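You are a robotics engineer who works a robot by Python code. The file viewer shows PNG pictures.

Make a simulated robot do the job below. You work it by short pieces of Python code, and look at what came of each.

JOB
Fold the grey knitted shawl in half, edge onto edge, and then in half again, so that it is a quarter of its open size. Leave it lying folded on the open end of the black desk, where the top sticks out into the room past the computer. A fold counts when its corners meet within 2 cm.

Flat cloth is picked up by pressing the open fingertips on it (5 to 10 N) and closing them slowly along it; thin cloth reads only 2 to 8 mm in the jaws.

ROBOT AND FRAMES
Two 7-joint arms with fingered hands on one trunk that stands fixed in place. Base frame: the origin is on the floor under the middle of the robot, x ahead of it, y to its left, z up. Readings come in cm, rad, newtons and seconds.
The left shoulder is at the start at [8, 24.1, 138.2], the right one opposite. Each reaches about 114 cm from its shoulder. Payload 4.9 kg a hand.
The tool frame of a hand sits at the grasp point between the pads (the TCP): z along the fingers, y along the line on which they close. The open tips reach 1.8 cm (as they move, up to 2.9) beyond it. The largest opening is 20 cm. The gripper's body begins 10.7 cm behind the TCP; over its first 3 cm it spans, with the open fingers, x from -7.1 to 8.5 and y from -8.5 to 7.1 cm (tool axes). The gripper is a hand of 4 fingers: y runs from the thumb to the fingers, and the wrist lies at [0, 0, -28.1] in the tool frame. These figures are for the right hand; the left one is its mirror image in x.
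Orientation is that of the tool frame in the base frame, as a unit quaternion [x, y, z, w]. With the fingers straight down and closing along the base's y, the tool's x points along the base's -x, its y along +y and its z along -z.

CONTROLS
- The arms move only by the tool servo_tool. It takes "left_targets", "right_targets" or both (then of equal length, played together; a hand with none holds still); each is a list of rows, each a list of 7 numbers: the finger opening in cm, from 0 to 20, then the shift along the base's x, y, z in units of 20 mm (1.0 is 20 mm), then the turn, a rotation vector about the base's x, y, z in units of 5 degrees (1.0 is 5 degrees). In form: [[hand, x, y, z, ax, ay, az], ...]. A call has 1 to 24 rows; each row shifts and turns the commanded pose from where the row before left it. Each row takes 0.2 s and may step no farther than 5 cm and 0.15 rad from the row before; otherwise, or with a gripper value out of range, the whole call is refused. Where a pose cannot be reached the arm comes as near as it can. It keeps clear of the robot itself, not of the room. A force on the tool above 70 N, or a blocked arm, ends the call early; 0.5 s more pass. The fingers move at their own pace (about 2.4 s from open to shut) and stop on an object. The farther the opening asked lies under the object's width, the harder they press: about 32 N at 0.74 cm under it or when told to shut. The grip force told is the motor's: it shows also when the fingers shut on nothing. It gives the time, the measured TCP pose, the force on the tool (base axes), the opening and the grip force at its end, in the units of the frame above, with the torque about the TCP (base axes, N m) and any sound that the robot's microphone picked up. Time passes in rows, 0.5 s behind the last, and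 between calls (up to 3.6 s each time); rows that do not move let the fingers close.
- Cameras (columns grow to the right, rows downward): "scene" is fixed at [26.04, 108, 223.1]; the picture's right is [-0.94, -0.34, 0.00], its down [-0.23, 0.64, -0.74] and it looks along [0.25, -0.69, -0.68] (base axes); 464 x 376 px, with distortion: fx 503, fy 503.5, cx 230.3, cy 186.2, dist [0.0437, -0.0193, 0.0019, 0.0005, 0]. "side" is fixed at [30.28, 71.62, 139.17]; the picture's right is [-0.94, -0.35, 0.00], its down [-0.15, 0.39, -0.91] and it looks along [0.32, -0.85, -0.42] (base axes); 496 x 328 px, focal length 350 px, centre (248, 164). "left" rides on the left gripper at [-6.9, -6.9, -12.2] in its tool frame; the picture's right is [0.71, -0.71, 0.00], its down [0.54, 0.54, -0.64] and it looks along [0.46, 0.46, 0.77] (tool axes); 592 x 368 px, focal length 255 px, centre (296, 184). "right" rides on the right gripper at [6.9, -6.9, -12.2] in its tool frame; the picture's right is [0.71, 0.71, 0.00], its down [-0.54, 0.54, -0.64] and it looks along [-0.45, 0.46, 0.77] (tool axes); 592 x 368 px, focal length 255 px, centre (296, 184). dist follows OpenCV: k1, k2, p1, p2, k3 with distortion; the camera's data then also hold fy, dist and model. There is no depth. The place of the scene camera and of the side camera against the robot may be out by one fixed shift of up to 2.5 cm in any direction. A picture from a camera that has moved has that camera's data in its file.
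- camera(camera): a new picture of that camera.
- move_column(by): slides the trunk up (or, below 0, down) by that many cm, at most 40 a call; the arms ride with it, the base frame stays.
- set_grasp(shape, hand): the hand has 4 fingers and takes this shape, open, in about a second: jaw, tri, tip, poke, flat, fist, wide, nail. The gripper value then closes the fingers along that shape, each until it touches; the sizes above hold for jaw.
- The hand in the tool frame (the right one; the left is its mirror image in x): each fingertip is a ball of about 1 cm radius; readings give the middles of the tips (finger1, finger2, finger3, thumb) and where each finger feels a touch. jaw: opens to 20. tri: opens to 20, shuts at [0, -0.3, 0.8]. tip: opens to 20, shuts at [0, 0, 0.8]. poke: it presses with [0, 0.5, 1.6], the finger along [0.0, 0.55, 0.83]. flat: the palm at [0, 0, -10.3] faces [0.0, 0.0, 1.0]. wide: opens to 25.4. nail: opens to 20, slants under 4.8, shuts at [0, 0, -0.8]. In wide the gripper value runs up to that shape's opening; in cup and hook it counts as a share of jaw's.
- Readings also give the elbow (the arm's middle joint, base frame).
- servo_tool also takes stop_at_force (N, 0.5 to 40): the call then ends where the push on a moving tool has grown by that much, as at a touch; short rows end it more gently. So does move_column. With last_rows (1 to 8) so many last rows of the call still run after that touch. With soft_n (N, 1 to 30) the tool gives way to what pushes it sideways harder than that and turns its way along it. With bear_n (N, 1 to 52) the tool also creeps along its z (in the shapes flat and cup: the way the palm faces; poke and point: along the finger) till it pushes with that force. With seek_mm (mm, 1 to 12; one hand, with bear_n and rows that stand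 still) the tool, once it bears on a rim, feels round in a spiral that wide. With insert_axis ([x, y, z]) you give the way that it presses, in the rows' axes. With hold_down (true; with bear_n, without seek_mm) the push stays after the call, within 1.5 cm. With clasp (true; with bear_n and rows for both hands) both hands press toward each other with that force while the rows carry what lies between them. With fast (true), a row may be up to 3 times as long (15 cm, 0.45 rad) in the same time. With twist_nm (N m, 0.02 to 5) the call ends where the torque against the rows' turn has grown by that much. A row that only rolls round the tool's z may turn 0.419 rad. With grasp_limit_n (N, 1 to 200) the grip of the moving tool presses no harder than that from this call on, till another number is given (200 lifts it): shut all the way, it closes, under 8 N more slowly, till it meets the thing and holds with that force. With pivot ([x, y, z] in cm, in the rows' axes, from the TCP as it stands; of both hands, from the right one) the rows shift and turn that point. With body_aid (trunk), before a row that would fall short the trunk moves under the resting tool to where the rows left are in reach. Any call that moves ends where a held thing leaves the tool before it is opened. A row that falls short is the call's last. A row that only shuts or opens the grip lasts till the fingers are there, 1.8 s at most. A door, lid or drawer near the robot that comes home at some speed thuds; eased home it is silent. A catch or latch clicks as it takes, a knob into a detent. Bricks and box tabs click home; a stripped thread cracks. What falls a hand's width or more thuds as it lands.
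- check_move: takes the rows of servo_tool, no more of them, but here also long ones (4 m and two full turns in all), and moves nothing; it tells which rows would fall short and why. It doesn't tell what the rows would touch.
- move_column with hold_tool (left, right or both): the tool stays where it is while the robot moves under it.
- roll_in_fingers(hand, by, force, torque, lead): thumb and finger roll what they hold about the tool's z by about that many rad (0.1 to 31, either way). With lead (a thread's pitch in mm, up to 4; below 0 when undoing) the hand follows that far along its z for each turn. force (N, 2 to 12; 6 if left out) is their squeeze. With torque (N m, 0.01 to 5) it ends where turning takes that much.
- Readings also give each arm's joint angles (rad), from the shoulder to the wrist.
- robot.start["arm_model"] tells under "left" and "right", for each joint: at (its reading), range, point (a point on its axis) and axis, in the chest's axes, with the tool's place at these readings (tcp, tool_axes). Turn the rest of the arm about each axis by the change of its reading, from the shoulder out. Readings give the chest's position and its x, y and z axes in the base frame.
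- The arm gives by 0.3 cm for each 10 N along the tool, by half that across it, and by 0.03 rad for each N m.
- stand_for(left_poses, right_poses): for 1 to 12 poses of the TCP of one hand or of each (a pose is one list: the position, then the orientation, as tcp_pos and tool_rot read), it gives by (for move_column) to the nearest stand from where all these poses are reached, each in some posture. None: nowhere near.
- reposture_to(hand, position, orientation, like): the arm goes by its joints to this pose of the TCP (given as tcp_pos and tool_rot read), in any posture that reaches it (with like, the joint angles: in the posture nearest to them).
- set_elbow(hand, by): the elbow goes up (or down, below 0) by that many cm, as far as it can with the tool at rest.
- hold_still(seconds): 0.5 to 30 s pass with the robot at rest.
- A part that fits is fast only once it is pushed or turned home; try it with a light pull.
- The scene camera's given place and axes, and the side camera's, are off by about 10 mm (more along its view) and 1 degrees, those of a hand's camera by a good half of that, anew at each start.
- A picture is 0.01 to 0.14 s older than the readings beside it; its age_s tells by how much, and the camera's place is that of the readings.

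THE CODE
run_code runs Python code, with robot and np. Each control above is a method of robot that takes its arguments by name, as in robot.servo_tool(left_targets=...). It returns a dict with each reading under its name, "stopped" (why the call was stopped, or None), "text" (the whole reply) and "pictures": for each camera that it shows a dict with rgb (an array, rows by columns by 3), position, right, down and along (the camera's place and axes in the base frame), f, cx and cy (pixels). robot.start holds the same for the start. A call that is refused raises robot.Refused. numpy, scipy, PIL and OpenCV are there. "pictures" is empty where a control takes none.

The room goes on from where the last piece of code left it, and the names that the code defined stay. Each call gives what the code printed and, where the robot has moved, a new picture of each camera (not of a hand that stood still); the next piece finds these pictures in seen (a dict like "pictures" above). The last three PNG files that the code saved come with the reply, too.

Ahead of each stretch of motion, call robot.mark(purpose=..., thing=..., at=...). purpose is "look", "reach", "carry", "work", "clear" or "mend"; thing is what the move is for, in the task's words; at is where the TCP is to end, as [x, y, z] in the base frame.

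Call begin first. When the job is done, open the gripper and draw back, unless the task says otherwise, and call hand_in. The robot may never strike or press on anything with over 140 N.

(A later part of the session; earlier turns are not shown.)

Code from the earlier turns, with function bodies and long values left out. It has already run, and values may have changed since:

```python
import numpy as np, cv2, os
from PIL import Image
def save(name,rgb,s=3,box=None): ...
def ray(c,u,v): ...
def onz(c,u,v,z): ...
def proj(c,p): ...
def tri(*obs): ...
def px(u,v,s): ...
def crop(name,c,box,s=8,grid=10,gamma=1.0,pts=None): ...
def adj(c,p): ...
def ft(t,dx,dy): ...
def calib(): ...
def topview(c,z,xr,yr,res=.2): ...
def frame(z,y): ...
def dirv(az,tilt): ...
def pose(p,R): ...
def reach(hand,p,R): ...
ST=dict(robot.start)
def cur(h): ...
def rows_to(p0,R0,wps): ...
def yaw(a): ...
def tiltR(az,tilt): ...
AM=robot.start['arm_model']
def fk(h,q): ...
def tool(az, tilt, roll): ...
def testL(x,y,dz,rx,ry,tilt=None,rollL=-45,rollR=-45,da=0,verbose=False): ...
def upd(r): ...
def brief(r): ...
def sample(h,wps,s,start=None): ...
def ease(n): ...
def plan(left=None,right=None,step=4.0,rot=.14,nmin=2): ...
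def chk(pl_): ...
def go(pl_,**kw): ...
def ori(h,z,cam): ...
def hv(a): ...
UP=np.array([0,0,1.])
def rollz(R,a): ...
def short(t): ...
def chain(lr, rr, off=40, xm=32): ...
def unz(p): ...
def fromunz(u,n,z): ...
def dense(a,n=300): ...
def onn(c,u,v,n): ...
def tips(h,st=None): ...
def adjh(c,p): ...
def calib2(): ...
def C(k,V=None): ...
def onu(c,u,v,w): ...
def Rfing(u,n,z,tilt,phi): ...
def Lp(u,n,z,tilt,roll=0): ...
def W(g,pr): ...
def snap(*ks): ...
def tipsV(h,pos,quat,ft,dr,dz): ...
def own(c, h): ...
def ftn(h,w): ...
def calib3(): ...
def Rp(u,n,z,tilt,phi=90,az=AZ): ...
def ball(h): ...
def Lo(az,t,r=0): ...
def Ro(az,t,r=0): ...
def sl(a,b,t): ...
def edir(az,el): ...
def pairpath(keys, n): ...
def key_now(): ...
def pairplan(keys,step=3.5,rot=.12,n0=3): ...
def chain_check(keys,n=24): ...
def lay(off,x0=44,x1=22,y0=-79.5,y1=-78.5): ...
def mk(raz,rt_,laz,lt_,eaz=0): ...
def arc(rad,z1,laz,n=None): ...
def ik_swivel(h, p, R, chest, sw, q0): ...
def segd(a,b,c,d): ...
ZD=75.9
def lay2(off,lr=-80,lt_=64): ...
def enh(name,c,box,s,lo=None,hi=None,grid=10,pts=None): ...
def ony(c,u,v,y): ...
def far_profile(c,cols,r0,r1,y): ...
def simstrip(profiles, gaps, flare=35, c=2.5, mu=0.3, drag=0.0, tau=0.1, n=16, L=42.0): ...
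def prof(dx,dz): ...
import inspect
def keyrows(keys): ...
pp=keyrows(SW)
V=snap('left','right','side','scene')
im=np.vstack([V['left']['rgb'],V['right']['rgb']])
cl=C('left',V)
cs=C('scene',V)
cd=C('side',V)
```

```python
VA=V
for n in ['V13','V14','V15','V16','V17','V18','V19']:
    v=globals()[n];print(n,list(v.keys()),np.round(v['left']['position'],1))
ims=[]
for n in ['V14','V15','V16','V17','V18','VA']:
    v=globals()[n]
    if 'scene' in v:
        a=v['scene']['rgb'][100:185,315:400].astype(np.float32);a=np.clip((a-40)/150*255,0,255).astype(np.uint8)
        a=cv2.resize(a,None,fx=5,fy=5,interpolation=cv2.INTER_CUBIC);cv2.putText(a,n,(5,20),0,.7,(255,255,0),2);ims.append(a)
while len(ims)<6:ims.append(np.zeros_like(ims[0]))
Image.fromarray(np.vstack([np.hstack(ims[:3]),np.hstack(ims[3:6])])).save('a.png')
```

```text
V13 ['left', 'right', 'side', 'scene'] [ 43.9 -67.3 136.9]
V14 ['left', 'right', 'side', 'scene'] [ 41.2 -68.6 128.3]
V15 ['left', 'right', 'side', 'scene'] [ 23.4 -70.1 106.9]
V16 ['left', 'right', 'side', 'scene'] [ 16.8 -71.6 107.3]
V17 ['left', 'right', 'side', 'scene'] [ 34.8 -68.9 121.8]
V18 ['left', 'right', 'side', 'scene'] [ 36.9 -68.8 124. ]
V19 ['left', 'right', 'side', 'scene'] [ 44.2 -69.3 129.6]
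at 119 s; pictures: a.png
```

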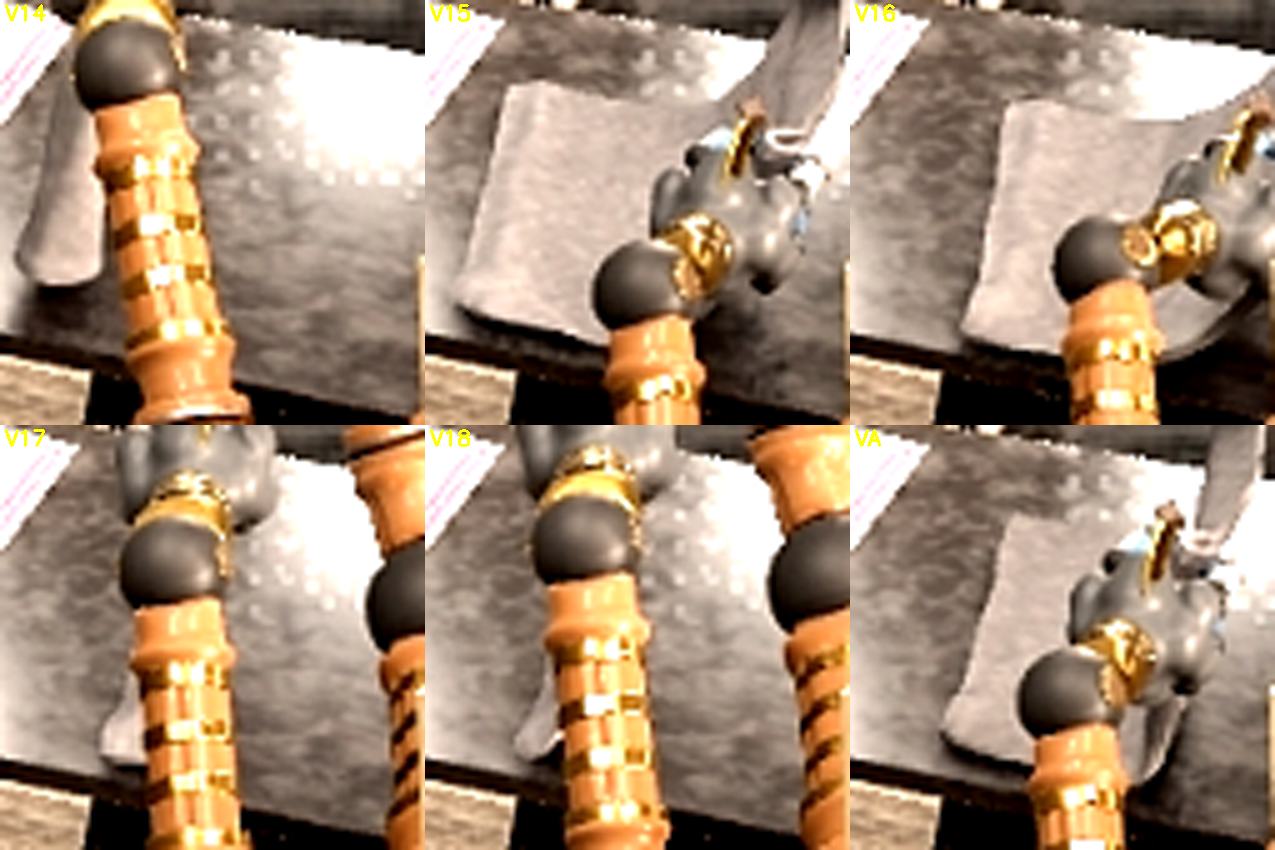

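```python
np.set_printoptions(precision=2,suppress=True)
def geo(h,R,p=np.zeros(3)):
    s=1 if h=='right' else -1
    # pinch-plane normal: for the 45 deg rolled jaw
    out={}
    out['z']=R.apply([0,0,1]);out['cam']=p+R.apply([6.9*s,-6.9,-12.2]);out['wrist']=p+R.apply([0,0,-28.1])
    out['n1']=R.apply(np.array([1,1,0])/2**.5);out['n2']=R.apply(np.array([1,-1,0])/2**.5)
    out['kn']=np.array([p+R.apply([a*6.3,b*6.3,-4.6]) for a,b in((1,0),(0,1),(-1,0),(0,-1))])
    return out
for h,R in (('left',cur('left')[1]),('right',cur('right')[1]),('left',Lo(-85,63,-60)),('right',Ro(-118,50,-65))):
    print(h);g=geo(h,R)
    for k,v in g.items():print('  ',k,v.round(2).tolist())
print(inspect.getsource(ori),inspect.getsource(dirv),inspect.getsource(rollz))
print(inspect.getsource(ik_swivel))
```

```text
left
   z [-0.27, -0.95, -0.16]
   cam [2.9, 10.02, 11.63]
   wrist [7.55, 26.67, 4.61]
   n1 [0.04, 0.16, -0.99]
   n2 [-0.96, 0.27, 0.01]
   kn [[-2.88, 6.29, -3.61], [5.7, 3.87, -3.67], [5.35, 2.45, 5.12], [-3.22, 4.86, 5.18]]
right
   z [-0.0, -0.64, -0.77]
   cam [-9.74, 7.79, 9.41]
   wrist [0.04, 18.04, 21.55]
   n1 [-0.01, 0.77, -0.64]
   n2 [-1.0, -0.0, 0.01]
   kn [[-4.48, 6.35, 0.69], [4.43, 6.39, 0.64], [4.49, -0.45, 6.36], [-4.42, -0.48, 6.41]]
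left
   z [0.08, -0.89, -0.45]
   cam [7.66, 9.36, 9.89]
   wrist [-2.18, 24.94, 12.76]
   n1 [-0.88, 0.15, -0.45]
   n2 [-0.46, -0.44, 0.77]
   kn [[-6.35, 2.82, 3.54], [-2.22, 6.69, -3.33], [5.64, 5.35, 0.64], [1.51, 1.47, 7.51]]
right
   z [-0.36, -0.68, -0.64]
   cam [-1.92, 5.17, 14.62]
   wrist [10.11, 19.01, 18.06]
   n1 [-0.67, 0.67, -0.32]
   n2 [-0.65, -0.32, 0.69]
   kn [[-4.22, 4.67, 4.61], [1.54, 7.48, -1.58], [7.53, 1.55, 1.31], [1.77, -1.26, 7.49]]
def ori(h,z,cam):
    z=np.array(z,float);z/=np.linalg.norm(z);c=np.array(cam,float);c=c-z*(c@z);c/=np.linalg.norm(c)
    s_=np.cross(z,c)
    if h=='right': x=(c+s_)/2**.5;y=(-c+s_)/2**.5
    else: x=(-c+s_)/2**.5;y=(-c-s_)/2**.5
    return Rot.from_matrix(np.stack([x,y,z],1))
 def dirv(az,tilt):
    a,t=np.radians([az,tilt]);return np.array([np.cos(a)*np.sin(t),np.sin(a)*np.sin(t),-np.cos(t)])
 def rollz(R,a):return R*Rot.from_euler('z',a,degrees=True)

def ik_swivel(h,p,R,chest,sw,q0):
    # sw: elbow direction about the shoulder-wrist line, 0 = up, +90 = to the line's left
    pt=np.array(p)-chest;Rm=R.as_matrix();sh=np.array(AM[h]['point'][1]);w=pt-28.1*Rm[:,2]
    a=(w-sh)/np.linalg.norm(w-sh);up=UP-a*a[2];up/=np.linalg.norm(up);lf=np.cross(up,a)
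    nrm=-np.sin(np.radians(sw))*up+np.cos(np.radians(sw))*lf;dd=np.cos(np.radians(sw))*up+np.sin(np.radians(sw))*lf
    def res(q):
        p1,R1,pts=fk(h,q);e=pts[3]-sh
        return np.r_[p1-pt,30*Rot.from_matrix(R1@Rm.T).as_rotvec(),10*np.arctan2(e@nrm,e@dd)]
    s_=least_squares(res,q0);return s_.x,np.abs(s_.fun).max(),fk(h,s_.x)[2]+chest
at 119 s; pictures: none, as the robot has not moved
```

```python
K=[key_now(),
 ([26.5,-81.6,94.3],270,1.5,31.6,Lo(-100,76,-18),Ro(-98,43,-18)),
 ([31.3,-81.6,90.0],270.7,0,31.4,Lo(-92,70,-38),Ro(-108,46,-40)),
 ([34.4,-81.6,85.5],271.2,-1,31.3,Lo(-87,65,-53),Ro(-115,49,-57)),
 ([36.4,-81.6,81.8],271.7,-2.5,31.3,Lo(-85,63,-60),Ro(-118,50,-65))]
print(chain_check(K,20))
Lw,Rw=pairpath(K,20)
print(robot.check_move(left_targets=rows_to(*cur('left'),Lw),right_targets=rows_to(*cur('right'),Rw))['text'])
print(robot.check_move(right_targets=rows_to(*cur('right'),Rw))['text'])
print(robot.check_move(left_targets=rows_to(*cur('left'),Lw))['text'])
```

```text
every row is in reach
every row is in reach
left fingertips at the last pose, as now bent (base frame): [[37.5, -81.2, 81.0], [36.3, -80.9, 80.4], [35.2, -81.8, 82.0], [36.3, -82.0, 82.4]]
right fingertips at the last pose, as now bent (base frame): [[36.6, -112.5, 80.8], [38.3, -112.1, 79.5], [39.0, -113.0, 79.6], [37.6, -113.4, 81.1]]
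right hand would fall short: row 10 (row 10: the arm would meet the other arm; short by 1.5 cm and 0.07 rad; another posture of the arm reaches the last pose; with body_aid the robot looks for a place from which the rows are in reach)
right fingertips at the last pose, as now bent (base frame): [[36.6, -112.5, 80.8], [38.3, -112.1, 79.5], [39.0, -113.0, 79.6], [37.6, -113.4, 81.1]]
every row is in reach
left fingertips at the last pose, as now bent (base frame): [[37.5, -81.2, 81.0], [36.3, -80.9, 80.4], [35.2, -81.8, 82.0], [36.3, -82.0, 82.4]]
at 120 s; pictures: scene, side
```

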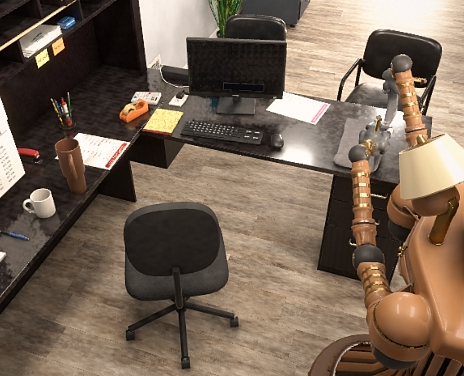

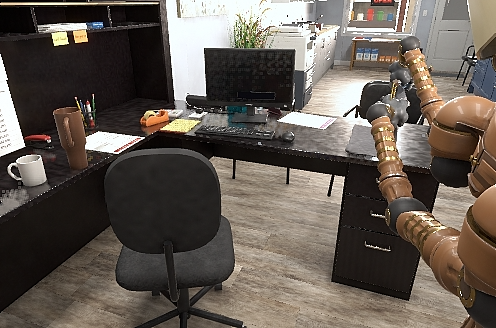

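```python
chest=np.array(ST['chest position'])
def swivel_now(h):
    p,R=cur(h);sh=np.array(AM[h]['point'][1])+chest;w=p-28.1*R.as_matrix()[:,2];e=np.array(ST[h+'_elbow'])-sh
    a=(w-sh)/np.linalg.norm(w-sh);up=UP-a*a[2];up/=np.linalg.norm(up);lf=np.cross(up,a)
    return np.degrees(np.arctan2(e@lf,e@up))
def segd(p,a,b):
    t=np.clip((p-a)@(b-a)/((b-a)@(b-a)),0,1);return np.linalg.norm(p-a-t*(b-a))
def lpts(p,R):return {'cam':p+R.apply([-6.9,-6.9,-12.2]),'body':p+R.apply([0,0,-13]),'wr':p+R.apply([0,0,-28.1]),'kn':p+R.apply([0,0,-5])}
swR,swL=swivel_now('right'),swivel_now('left');print(swR,swL)
for sw in (swR,swR+30,swR-20):
  q=np.array(ST['right_joint angles']);print('sw',sw)
  for i in (0,3,6,9,12,15,19):
    q,e,pts=ik_swivel('right',Rw[i][1],Rw[i][2],chest,sw,q)
    a=lpts(Lw[i][1],Lw[i][2]);b=lpts(*cur('left'))
    print(i,q.round(2),'elb',pts[3].round(0),'together',{k:round(float(segd(v,pts[3],pts[5])),1) for k,v in a.items()},'| static',{k:round(float(segd(v,pts[3],pts[5])),1) for k,v in b.items()})
```

```text
-150.4098143033484 -176.42926850488533
sw -150.4098143033484
0 [ 1.66  1.34 -0.51  1.24  0.35 -1.79 -1.94] elb [  5. -69.  92.] together {'cam': 16.0, 'body': 17.2, 'wr': 28.9, 'kn': 13.0} | static {'cam': 15.7, 'body': 16.9, 'wr': 28.8, 'kn': 12.6}
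3 [ 1.6   1.3  -0.52  1.25  0.23 -1.78 -2.03] elb [  8. -69.  91.] together {'cam': 15.5, 'body': 15.9, 'wr': 27.7, 'kn': 11.8} | static {'cam': 13.4, 'body': 13.7, 'wr': 26.6, 'kn': 8.5}
6 [ 1.52  1.26 -0.54  1.23  0.1  -1.77 -2.14] elb [ 12. -68.  89.] together {'cam': 14.6, 'body': 13.9, 'wr': 25.8, 'kn': 10.2} | static {'cam': 12.5, 'body': 10.4, 'wr': 24.4, 'kn': 3.7}
9 [ 1.44  1.22 -0.55  1.18 -0.04 -1.75 -2.26] elb [ 15. -67.  87.] together {'cam': 13.6, 'body': 11.4, 'wr': 23.2, 'kn': 8.4} | static {'cam': 13.9, 'body': 8.8, 'wr': 22.7, 'kn': 2.5}
12 [ 1.37  1.2  -0.56  1.12 -0.14 -1.72 -2.35] elb [ 18. -66.  86.] together {'cam': 12.9, 'body': 9.5, 'wr': 21.0, 'kn': 7.4} | static {'cam': 16.2, 'body': 9.2, 'wr': 21.8, 'kn': 6.1}
15 [ 1.32  1.17 -0.57  1.05 -0.21 -1.69 -2.41] elb [ 20. -65.  85.] together {'cam': 12.3, 'body': 8.1, 'wr': 19.2, 'kn': 7.0} | static {'cam': 18.5, 'body': 10.5, 'wr': 21.4, 'kn': 9.1}
19 [ 1.29  1.16 -0.57  0.98 -0.25 -1.65 -2.43] elb [ 21. -65.  85.] together {'cam': 12.0, 'body': 7.2, 'wr': 17.7, 'kn': 7.1} | static {'cam': 20.4, 'body': 11.9, 'wr': 21.2, 'kn': 11.3}
sw -120.40981430334841
0 [ 1.88  1.54 -0.98  1.24  0.8  -1.61 -1.68] elb [ -3. -68. 100.] together {'cam': 18.9, 'body': 23.0, 'wr': 33.5, 'kn': 19.3} | static {'cam': 18.6, 'body': 22.7, 'wr': 33.3, 'kn': 19.0}
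3 [ 1.81  1.5  -1.    1.25  0.69 -1.64 -1.74] elb [  0. -69.  98.] together {'cam': 18.3, 'body': 21.5, 'wr': 32.0, 'kn': 18.0} | static {'cam': 15.5, 'body': 19.1, 'wr': 30.8, 'kn': 14.9}
6 [ 1.73  1.47 -1.02  1.23  0.56 -1.67 -1.84] elb [  4. -69.  97.] together {'cam': 17.4, 'body': 19.3, 'wr': 29.7, 'kn': 16.3} | static {'cam': 12.8, 'body': 15.0, 'wr': 27.9, 'kn': 10.0}
9 [ 1.64  1.42 -1.05  1.18  0.43 -1.69 -1.96] elb [  8. -69.  95.] together {'cam': 16.4, 'body': 16.7, 'wr': 26.7, 'kn': 14.3} | static {'cam': 12.0, 'body': 11.3, 'wr': 25.3, 'kn': 4.9}
12 [ 1.56  1.39 -1.07  1.12  0.34 -1.69 -2.06] elb [ 11. -69.  93.] together {'cam': 15.8, 'body': 14.7, 'wr': 24.3, 'kn': 13.0} | static {'cam': 13.1, 'body': 9.2, 'wr': 23.5, 'kn': 1.5}
15 [ 1.5   1.36 -1.08  1.05  0.27 -1.68 -2.13] elb [ 14. -68.  92.] together {'cam': 15.3, 'body': 13.2, 'wr': 22.3, 'kn': 12.2} | static {'cam': 14.7, 'body': 8.4, 'wr': 22.4, 'kn': 3.0}
19 [ 1.45  1.34 -1.09  0.98  0.23 -1.66 -2.18] elb [ 16. -68.  91.] together {'cam': 15.0, 'body': 12.3, 'wr': 20.8, 'kn': 11.8} | static {'cam': 16.2, 'body': 8.5, 'wr': 21.5, 'kn': 5.4}
sw -170.4098143033484
0 [ 1.47  1.27 -0.17  1.24  0.02 -1.83 -2.15] elb [ 12. -68.  90.] together {'cam': 13.5, 'body': 12.4, 'wr': 24.7, 'kn': 8.0} | static {'cam': 13.2, 'body': 12.2, 'wr': 24.5, 'kn': 7.6}
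3 [ 1.4   1.23 -0.18  1.25 -0.09 -1.8  -2.24] elb [ 15. -67.  88.] together {'cam': 12.9, 'body': 11.3, 'wr': 23.7, 'kn': 7.0} | static {'cam': 11.9, 'body': 9.5, 'wr': 22.8, 'kn': 3.6}
6 [ 1.32  1.19 -0.18  1.23 -0.22 -1.76 -2.35] elb [ 19. -66.  87.] together {'cam': 12.1, 'body': 9.5, 'wr': 22.1, 'kn': 5.7} | static {'cam': 12.3, 'body': 7.7, 'wr': 21.3, 'kn': 1.4}
9 [ 1.25  1.16 -0.19  1.18 -0.36 -1.71 -2.46] elb [ 22. -65.  85.] together {'cam': 11.1, 'body': 7.3, 'wr': 20.1, 'kn': 4.4} | static {'cam': 14.9, 'body': 8.5, 'wr': 20.4, 'kn': 6.1}
12 [ 1.19  1.13 -0.19  1.12 -0.46 -1.66 -2.53] elb [ 24. -63.  84.] together {'cam': 10.3, 'body': 5.6, 'wr': 18.2, 'kn': 4.2} | static {'cam': 17.8, 'body': 10.5, 'wr': 20.2, 'kn': 9.8}
15 [ 1.15  1.11 -0.19  1.05 -0.53 -1.62 -2.57] elb [ 25. -63.  83.] together {'cam': 9.7, 'body': 4.3, 'wr': 16.6, 'kn': 4.6} | static {'cam': 20.4, 'body': 12.5, 'wr': 20.3, 'kn': 12.7}
19 [ 1.13  1.1  -0.19  0.98 -0.57 -1.58 -2.59] elb [ 26. -62.  83.] together {'cam': 9.4, 'body': 3.4, 'wr': 15.2, 'kn': 5.3} | static {'cam': 22.3, 'body': 14.1, 'wr': 20.5, 'kn': 14.7}
at 120 s; pictures: none, as the robot has not moved
```

```python
for i in (0,4,6,8,10,13,19):
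  q=np.array(ST['right_joint angles']);print('row',i,(Lw[i][1]).round(1))
  for sw in (-135,-120,-105,-90,-75,-60,-45,-30):
    q,e,pts=ik_swivel('right',Rw[i][1],Rw[i][2],chest,sw,q)
    a=lpts(Lw[i][1],Lw[i][2])
    print('   ',sw,q.round(2),'elb',pts[3].round(0),{k:round(float(segd(v,pts[3],pts[5])),1) for k,v in a.items()})
```

```text
row 0 [ 21.8 -80.6  96.9]
    -135 [ 1.78  1.43 -0.76  1.24  0.59 -1.71 -1.79] elb [  1. -69.  96.] {'cam': 17.6, 'body': 20.4, 'wr': 31.5, 'kn': 16.5}
    -120 [ 1.88  1.54 -0.99  1.24  0.81 -1.61 -1.67] elb [ -3. -68. 100.] {'cam': 18.9, 'body': 23.0, 'wr': 33.5, 'kn': 19.4}
    -105 [ 1.95  1.67 -1.2   1.24  1.02 -1.49 -1.58] elb [ -5. -67. 105.] {'cam': 19.9, 'body': 25.2, 'wr': 35.0, 'kn': 21.8}
    -90 [ 1.99  1.81 -1.41  1.24  1.21 -1.34 -1.51] elb [ -6. -66. 110.] {'cam': 20.6, 'body': 26.9, 'wr': 36.0, 'kn': 23.7}
    -75 [ 1.99  1.96 -1.63  1.24  1.41 -1.19 -1.46] elb [ -6. -64. 116.] {'cam': 21.1, 'body': 28.1, 'wr': 36.5, 'kn': 25.2}
    -60 [ 1.97  2.1  -1.86  1.24  1.61 -1.03 -1.45] elb [ -4. -62. 121.] {'cam': 21.2, 'body': 28.9, 'wr': 36.6, 'kn': 26.2}
    -45 [ 1.89  2.24 -2.11  1.24  1.84 -0.88 -1.48] elb [ -1. -60. 125.] {'cam': 21.1, 'body': 29.3, 'wr': 36.2, 'kn': 26.9}
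    -30 [ 1.77  2.35 -2.41  1.24  2.11 -0.73 -1.57] elb [  3. -58. 128.] {'cam': 20.7, 'body': 29.4, 'wr': 35.3, 'kn': 27.2}
row 4 [ 26.1 -80.7  94.9]
    -135 [ 1.7   1.38 -0.78  1.25  0.43 -1.73 -1.9 ] elb [  5. -69.  94.] {'cam': 16.8, 'body': 18.4, 'wr': 29.6, 'kn': 14.7}
    -120 [ 1.79  1.49 -1.01  1.25  0.66 -1.64 -1.76] elb [  1. -69.  98.] {'cam': 18.0, 'body': 21.0, 'wr': 31.5, 'kn': 17.6}
    -105 [ 1.85  1.63 -1.23  1.25  0.87 -1.53 -1.65] elb [ -1. -68. 103.] {'cam': 18.9, 'body': 23.0, 'wr': 32.8, 'kn': 20.0}
    -90 [ 1.89  1.77 -1.44  1.25  1.07 -1.4  -1.56] elb [ -2. -67. 109.] {'cam': 19.6, 'body': 24.7, 'wr': 33.7, 'kn': 21.9}
    -75 [ 1.89  1.92 -1.65  1.25  1.26 -1.26 -1.49] elb [ -2. -66. 114.] {'cam': 20.0, 'body': 25.9, 'wr': 34.2, 'kn': 23.4}
    -60 [ 1.86  2.06 -1.88  1.25  1.45 -1.1  -1.45] elb [ -0. -64. 119.] {'cam': 20.1, 'body': 26.7, 'wr': 34.2, 'kn': 24.4}
    -45 [ 1.79  2.19 -2.14  1.25  1.66 -0.94 -1.45] elb [  3. -62. 123.] {'cam': 20.0, 'body': 27.2, 'wr': 33.8, 'kn': 25.1}
    -30 [ 1.66  2.31 -2.43  1.25  1.9  -0.79 -1.49] elb [  7. -60. 127.] {'cam': 19.6, 'body': 27.3, 'wr': 33.0, 'kn': 25.5}
row 6 [ 28.3 -80.7  93.3]
    -135 [ 1.64  1.35 -0.79  1.23  0.34 -1.73 -1.98] elb [  7. -69.  92.] {'cam': 16.2, 'body': 16.9, 'wr': 28.0, 'kn': 13.5}
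    -120 [ 1.73  1.47 -1.03  1.23  0.57 -1.66 -1.83] elb [  4. -69.  97.] {'cam': 17.4, 'body': 19.4, 'wr': 29.8, 'kn': 16.4}
    -105 [ 1.79  1.6  -1.25  1.23  0.79 -1.57 -1.71] elb [  1. -69. 102.] {'cam': 18.3, 'body': 21.5, 'wr': 31.1, 'kn': 18.8}
    -90 [ 1.82  1.74 -1.46  1.23  0.99 -1.44 -1.61] elb [  0. -68. 107.] {'cam': 19.0, 'body': 23.2, 'wr': 31.9, 'kn': 20.8}
    -75 [ 1.82  1.89 -1.68  1.23  1.18 -1.31 -1.54] elb [  1. -67. 113.] {'cam': 19.4, 'body': 24.5, 'wr': 32.4, 'kn': 22.3}
    -60 [ 1.79  2.03 -1.91  1.23  1.38 -1.16 -1.49] elb [  2. -65. 118.] {'cam': 19.5, 'body': 25.3, 'wr': 32.4, 'kn': 23.4}
    -45 [ 1.71  2.16 -2.17  1.23  1.58 -1.   -1.48] elb [  5. -63. 122.] {'cam': 19.4, 'body': 25.9, 'wr': 32.0, 'kn': 24.2}
    -30 [ 1.59  2.27 -2.46  1.23  1.81 -0.84 -1.5 ] elb [  9. -61. 125.] {'cam': 19.1, 'body': 26.1, 'wr': 31.2, 'kn': 24.6}
row 8 [ 30.4 -80.7  91.3]
    -135 [ 1.58  1.33 -0.81  1.2   0.25 -1.73 -2.06] elb [ 10. -69.  91.] {'cam': 15.5, 'body': 15.2, 'wr': 26.1, 'kn': 12.2}
    -120 [ 1.67  1.44 -1.04  1.2   0.48 -1.68 -1.91] elb [  7. -69.  95.] {'cam': 16.8, 'body': 17.7, 'wr': 27.8, 'kn': 15.0}
    -105 [ 1.72  1.57 -1.27  1.2   0.7  -1.59 -1.79] elb [  4. -69. 100.] {'cam': 17.7, 'body': 19.8, 'wr': 29.0, 'kn': 17.5}
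    -90 [ 1.75  1.71 -1.49  1.2   0.91 -1.48 -1.68] elb [  3. -69. 106.] {'cam': 18.4, 'body': 21.5, 'wr': 29.8, 'kn': 19.5}
    -75 [ 1.75  1.85 -1.71  1.2   1.11 -1.35 -1.6 ] elb [  4. -68. 111.] {'cam': 18.8, 'body': 22.9, 'wr': 30.3, 'kn': 21.1}
    -60 [ 1.71  1.99 -1.94  1.2   1.31 -1.21 -1.54] elb [  5. -66. 116.] {'cam': 18.9, 'body': 23.8, 'wr': 30.3, 'kn': 22.3}
    -45 [ 1.63  2.11 -2.2   1.2   1.51 -1.06 -1.52] elb [  8. -64. 120.] {'cam': 18.9, 'body': 24.4, 'wr': 29.9, 'kn': 23.2}
    -30 [ 1.51  2.22 -2.48  1.2   1.73 -0.91 -1.52] elb [ 12. -62. 123.] {'cam': 18.6, 'body': 24.8, 'wr': 29.2, 'kn': 23.7}
row 10 [ 32.1 -80.7  89.3]
    -135 [ 1.53  1.3  -0.82  1.16  0.17 -1.73 -2.13] elb [ 12. -68.  90.] {'cam': 15.0, 'body': 13.6, 'wr': 24.4, 'kn': 11.1}
    -120 [ 1.61  1.41 -1.06  1.16  0.41 -1.69 -1.99] elb [  9. -69.  94.] {'cam': 16.2, 'body': 16.1, 'wr': 26.0, 'kn': 13.9}
    -105 [ 1.67  1.54 -1.29  1.16  0.63 -1.61 -1.86] elb [  7. -69.  99.] {'cam': 17.2, 'body': 18.2, 'wr': 27.1, 'kn': 16.4}
    -90 [ 1.69  1.68 -1.51  1.16  0.85 -1.51 -1.75] elb [  6. -69. 104.] {'cam': 17.9, 'body': 20.0, 'wr': 27.9, 'kn': 18.5}
    -75 [ 1.68  1.82 -1.73  1.16  1.05 -1.39 -1.66] elb [  6. -68. 109.] {'cam': 18.3, 'body': 21.4, 'wr': 28.3, 'kn': 20.1}
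    -60 [ 1.64  1.95 -1.97  1.16  1.25 -1.26 -1.6 ] elb [  8. -67. 114.] {'cam': 18.5, 'body': 22.5, 'wr': 28.4, 'kn': 21.4}
    -45 [ 1.57  2.07 -2.22  1.16  1.46 -1.11 -1.57] elb [ 11. -65. 118.] {'cam': 18.5, 'body': 23.2, 'wr': 28.0, 'kn': 22.3}
    -30 [ 1.45  2.16 -2.51  1.16  1.67 -0.96 -1.57] elb [ 14. -63. 121.] {'cam': 18.2, 'body': 23.6, 'wr': 27.4, 'kn': 22.9}
row 13 [ 34.1 -80.8  86.3]
    -135 [ 1.46  1.27 -0.83  1.09  0.07 -1.71 -2.23] elb [ 15. -68.  89.] {'cam': 14.3, 'body': 11.6, 'wr': 22.1, 'kn': 10.0}
    -120 [ 1.54  1.38 -1.08  1.09  0.31 -1.69 -2.09] elb [ 12. -69.  93.] {'cam': 15.6, 'body': 14.1, 'wr': 23.4, 'kn': 12.6}
    -105 [ 1.59  1.5  -1.31  1.09  0.54 -1.63 -1.96] elb [ 11. -69.  97.] {'cam': 16.6, 'body': 16.2, 'wr': 24.5, 'kn': 15.1}
    -90 [ 1.61  1.63 -1.54  1.09  0.77 -1.54 -1.85] elb [ 10. -69. 102.] {'cam': 17.4, 'body': 18.1, 'wr': 25.3, 'kn': 17.2}
    -75 [ 1.6   1.76 -1.77  1.09  0.98 -1.44 -1.76] elb [ 10. -69. 107.] {'cam': 17.9, 'body': 19.6, 'wr': 25.7, 'kn': 18.9}
    -60 [ 1.55  1.89 -2.01  1.09  1.19 -1.31 -1.69] elb [ 12. -67. 111.] {'cam': 18.1, 'body': 20.7, 'wr': 25.7, 'kn': 20.2}
    -45 [ 1.48  2.   -2.26  1.09  1.39 -1.18 -1.65] elb [ 14. -66. 115.] {'cam': 18.2, 'body': 21.5, 'wr': 25.5, 'kn': 21.3}
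    -30 [ 1.37  2.08 -2.54  1.09  1.61 -1.04 -1.64] elb [ 18. -64. 118.] {'cam': 17.9, 'body': 22.0, 'wr': 24.9, 'kn': 22.0}
row 19 [ 36.3 -80.8  82.2]
    -135 [ 1.39  1.24 -0.85  0.98 -0.01 -1.67 -2.3 ] elb [ 18. -66.  87.] {'cam': 13.7, 'body': 9.9, 'wr': 19.4, 'kn': 9.5}
    -120 [ 1.46  1.34 -1.1   0.98  0.23 -1.66 -2.17] elb [ 16. -68.  91.] {'cam': 15.1, 'body': 12.3, 'wr': 20.8, 'kn': 11.8}
    -105 [ 1.5   1.45 -1.34  0.98  0.47 -1.61 -2.05] elb [ 15. -69.  95.] {'cam': 16.1, 'body': 14.5, 'wr': 21.9, 'kn': 14.1}
    -90 [ 1.51  1.57 -1.58  0.98  0.7  -1.54 -1.94] elb [ 14. -69.  99.] {'cam': 17.0, 'body': 16.4, 'wr': 22.7, 'kn': 16.1}
    -75 [ 1.5   1.69 -1.81  0.98  0.92 -1.45 -1.86] elb [ 15. -69. 103.] {'cam': 17.5, 'body': 17.9, 'wr': 23.1, 'kn': 17.8}
    -60 [ 1.45  1.8  -2.05  0.98  1.14 -1.34 -1.79] elb [ 16. -68. 107.] {'cam': 17.8, 'body': 19.1, 'wr': 23.3, 'kn': 19.1}
    -45 [ 1.38  1.89 -2.3   0.98  1.35 -1.22 -1.75] elb [ 18. -66. 111.] {'cam': 17.9, 'body': 20.0, 'wr': 23.1, 'kn': 20.2}
    -30 [ 1.29  1.97 -2.57  0.98  1.58 -1.09 -1.73] elb [ 21. -65. 113.] {'cam': 17.7, 'body': 20.6, 'wr': 22.6, 'kn': 21.0}
at 120 s; pictures: none, as the robot has not moved
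```

```python
robot.mark(purpose='work',thing='grey knitted shawl',at=[30.4,-80.7,91.3])
r=upd(robot.set_elbow(hand='right',by=6));brief(r)
K=[key_now(),
 ([26.5,-81.6,94.4],270,1.5,31.6,Lo(-100,76,-18),Ro(-98,43,-18)),
 ([30.6,-81.6,90.9],270.6,0.2,31.4,Lo(-93,71,-35),Ro(-106,45.5,-36))]
pp=pairplan(K,step=2.6,rot=.13)
n,t=chk(pp);print(n,short(t))
if t.startswith('every row'):
    r=go(pp);print(key_now()[:4],swivel_now('right'))
V=snap('left','right','side','scene')
enh('a.png',C('scene',V),(300,70,430,190),7)
im=np.vstack([V['left']['rgb'],V['right']['rgb']]);save('c.png',im,1.5)
```

```text
stopped: None t 121.3
left [21.24, -80.43, 96.83] F [0.2, -0.7, -0.5] w 0.0 grip 18.1 q [-1.333, 1.136, 0.056, 0.963, 0.698, -0.878, 1.716] elb [18.1, -16.95, 84.82]
right [20.74, -112.86, 99.1] F [0.3, 0.6, 0.8] w 0.0 grip 18.1 q [1.864, 1.484, -0.88, 1.262, 0.726, -1.658, -1.714] elb [-1.73, -68.11, 98.61]
trunk travel left (down, up): [-1.0, 83.0] | chest position: [0.19, -0.58, 99.86]
8 every row is in reach
stopped: None t 123.6
left [30.36, -81.09, 91.23] F [-0.1, 0.0, -1.1] w 0.0 grip 18.2 q [-1.356, 1.187, 0.197, 0.871, 0.325, -0.908, 2.461] elb [18.06, -17.9, 85.61]
right [31.42, -112.0, 91.52] F [0.2, -0.2, -0.8] w 0.0 grip 17.9 q [1.702, 1.475, -1.089, 1.237, 0.539, -1.676, -1.887] elb [5.89, -69.06, 96.26]
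left joints allow a turn about the tool's z of: [6.283, -0.524] | right joints allow a turn about the tool's z of: [2.094, -1.396] | trunk travel left (down, up): [-1.0, 83.0] | chest position: [0.09, -0.59, 98.63]
(array([ 30.32, -81.97,  90.92]), np.float64(271.73435553244906), np.float64(-0.10421045946202802), np.float64(30.685431267593437)) -116.19299228494975
at 124 s; pictures: scene, right, left, side, a.png, c.png
```

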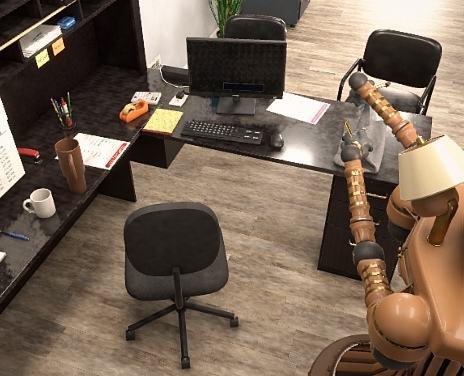

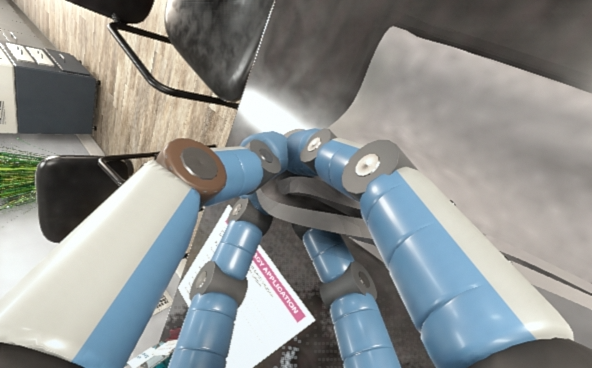

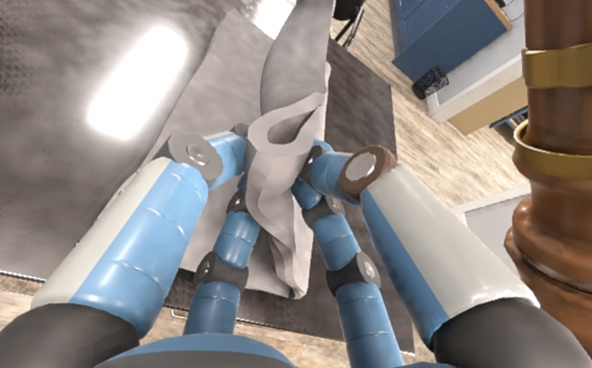

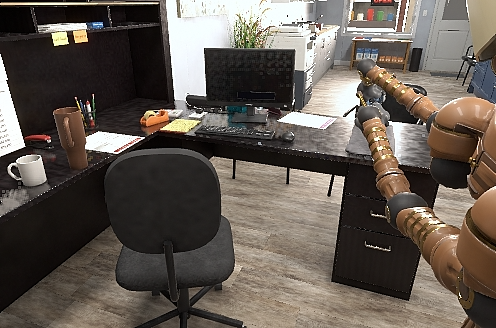

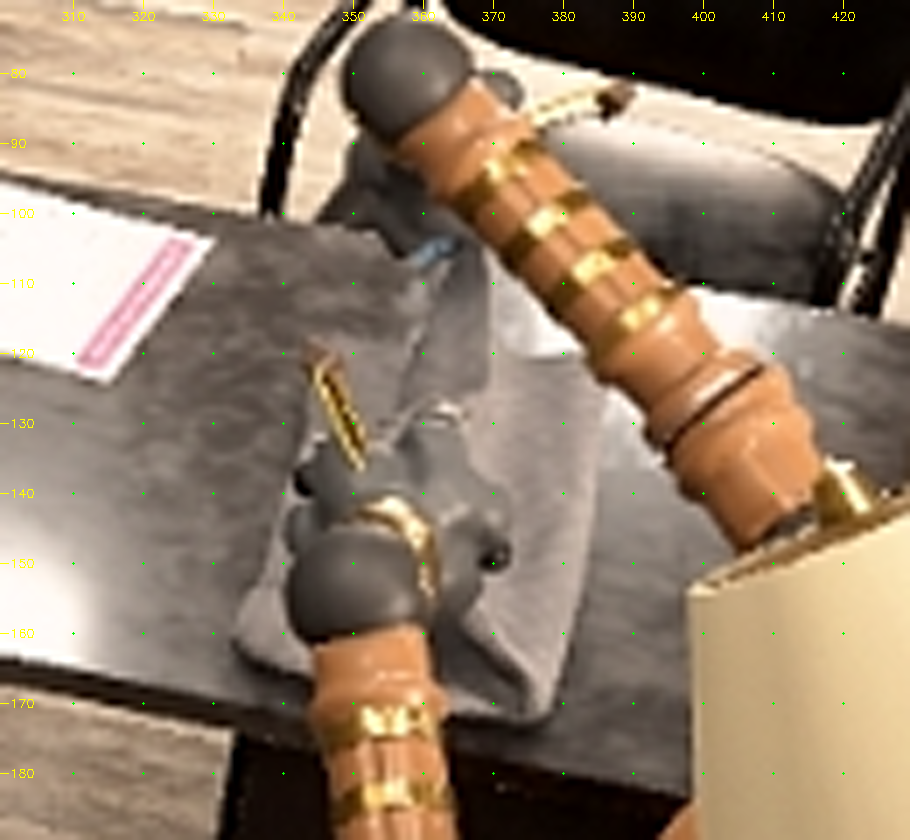

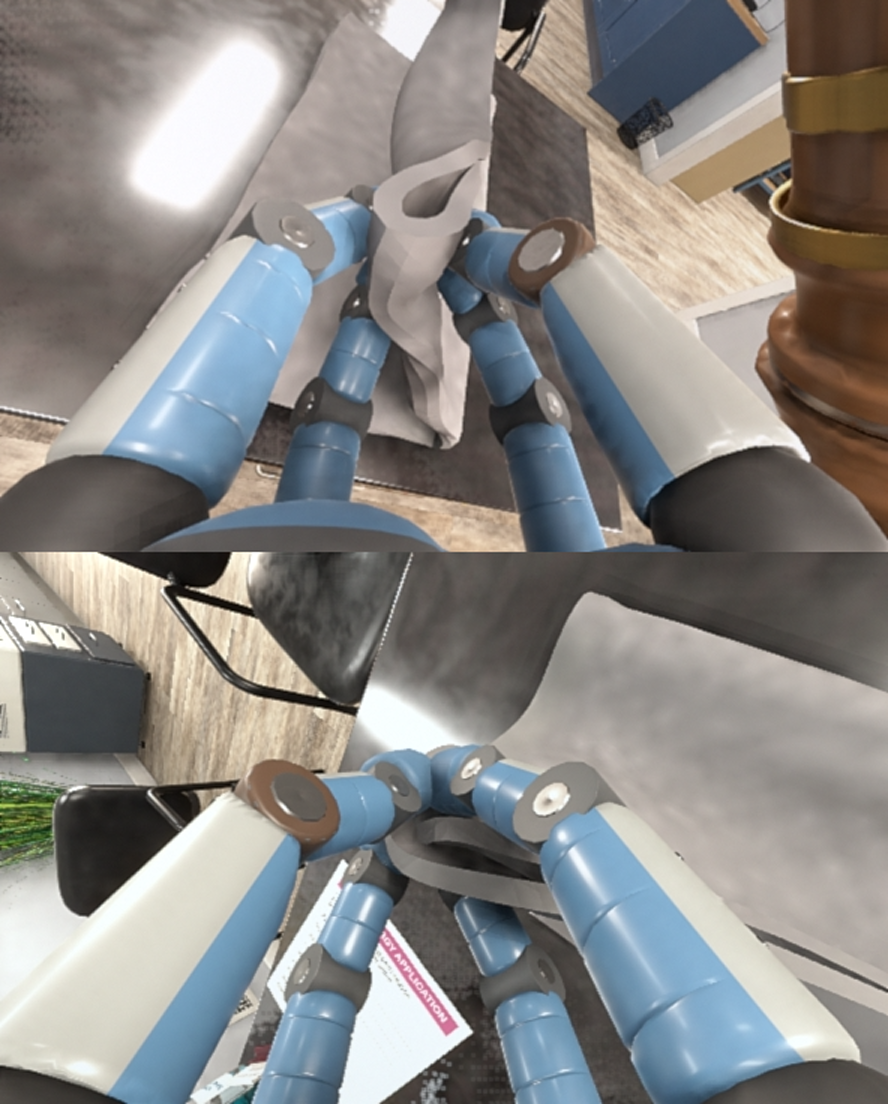

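```python
VB=V
cl=C('left',V);cs=C('scene',V);cd=C('side',V);cr=C('right',V)
print(cl['position'],cr['position'])
enh('a.png',cl,(160,0,300,150),7,lo=60,hi=200)
enh('b.png',cl,(150,200,330,330),6,lo=40,hi=220)
enh('c.png',cr,(230,150,400,270),7,lo=30,hi=200)
print(proj(cl,np.array([[39.5,-116.6,77.3],[40.1,-77.9,77.5]])),proj(cr,np.array([[39.5,-116.6,77.3],[39.5,-110,77.3],[39.5,-100,77.3]])))
```

```text
[ 36.34 -72.1  102.85] [  25.17 -105.86  103.19]
[[234.65  10.8 ]
 [ 96.77 227.29]] [[305.4  197.84]
 [347.77 232.98]
 [429.15 300.47]]
at 124 s; pictures: a.png, b.png, c.png
```

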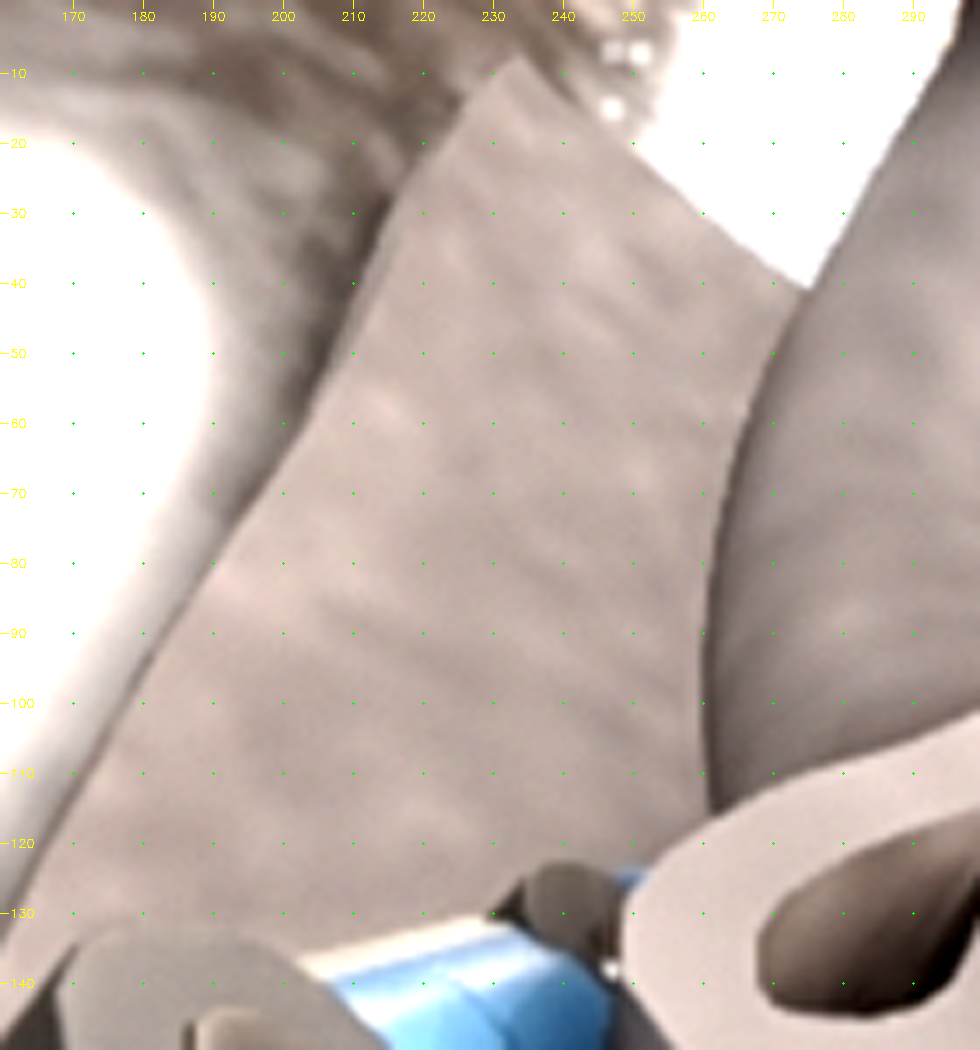

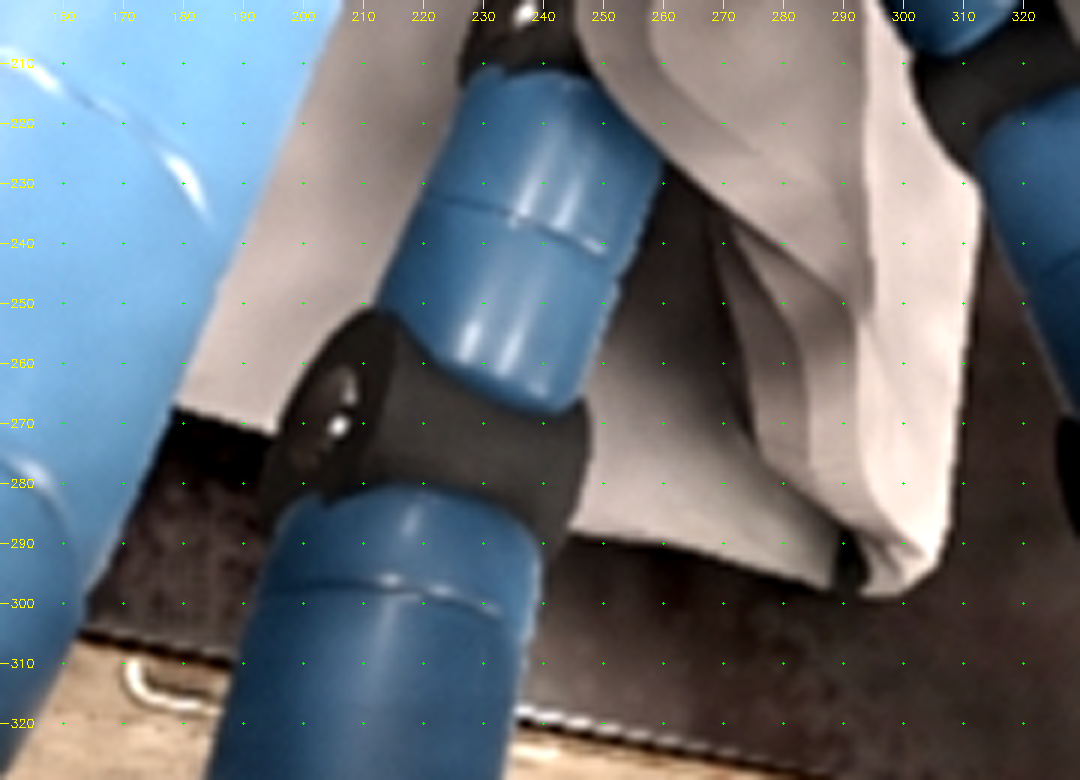

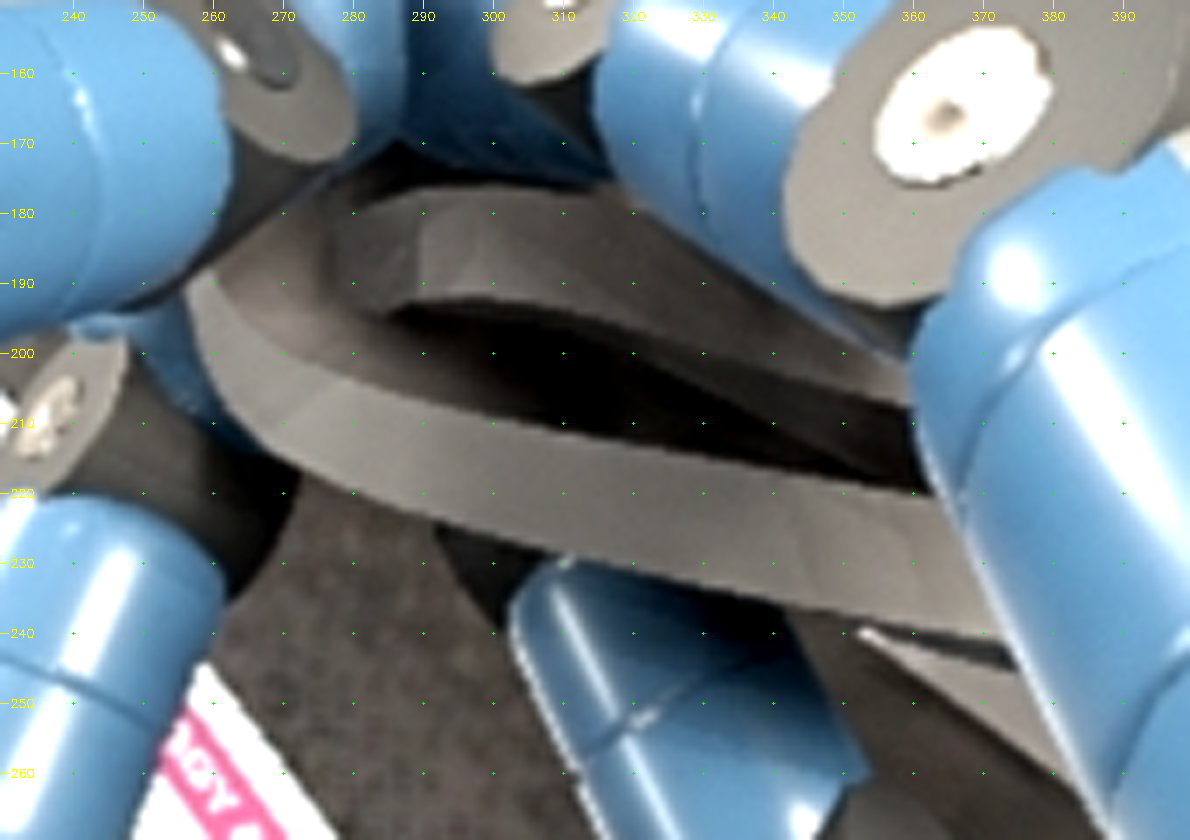

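```python
clA=C('left',VA)
print(tri((clA,152.3,129.2),(cl,233.3,7.3)))
print(tri((clA,152.3,129.2),(cl,233.3,7.3),(C('scene',VA),347,117.2),(C('side',VA),354.7,124.4)))
for z in (77.5,78):
    print(z,[onz(cl,u,v,z).round(1).tolist() for u,v in ((233.3,7.3),(216.5,27.5),(208,50),(203,60),(190,79),(175,104),(161,132),(250,21.5),(275,41))])
print('ridge',[onz(cl,u,v,77.5).round(1).tolist() for u,v in ((179,267),(195,272),(246,288),(288,297),(298,298.5))])
print('desk edge',[onz(cl,u,v,ZD).round(1).tolist() for u,v in ((163,305),(236,318),(280,326))])
print('right sees hem',onz(cr,353,240,77.5),onz(cr,383,261,77.5))
enh('a.png',cl,(190,0,260,80),14,lo=80,hi=190,grid=5)
enh('b.png',cs,(325,140,385,178),14,lo=40,hi=190,grid=5)
```

```text
(array([  40. , -117.6,   77.2]), [0.04, 0.04])
(array([  39.7, -116.9,   77.2]), [0.42, 0.38, 0.48, 0.47])
77.5 [[39.9, -116.9, 77.5], [40.4, -109.6, 77.5], [39.8, -104.2, 77.5], [39.7, -101.9, 77.5], [39.9, -97.7, 77.5], [39.9, -93.1, 77.5], [39.6, -88.8, 77.5], [36.7, -116.4, 77.5], [31.8, -116.0, 77.5]]
78 [[39.8, -116.0, 78.0], [40.3, -108.9, 78.0], [39.8, -103.6, 78.0], [39.7, -101.4, 78.0], [39.8, -97.2, 78.0], [39.8, -92.7, 78.0], [39.6, -88.5, 78.0], [36.7, -115.5, 78.0], [31.9, -115.1, 78.0]]
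ridge [[33.0, -76.6, 77.5], [31.6, -76.6, 77.5], [26.4, -76.4, 77.5], [21.5, -76.6, 77.5], [20.2, -76.7, 77.5]]
desk edge [[32.9, -73.6, 75.9], [26.1, -73.8, 75.9], [21.0, -73.9, 75.9]]
right sees hem [  39.65 -109.07   77.5 ] [  39.28 -105.38   77.5 ]
at 124 s; pictures: a.png, b.png
```

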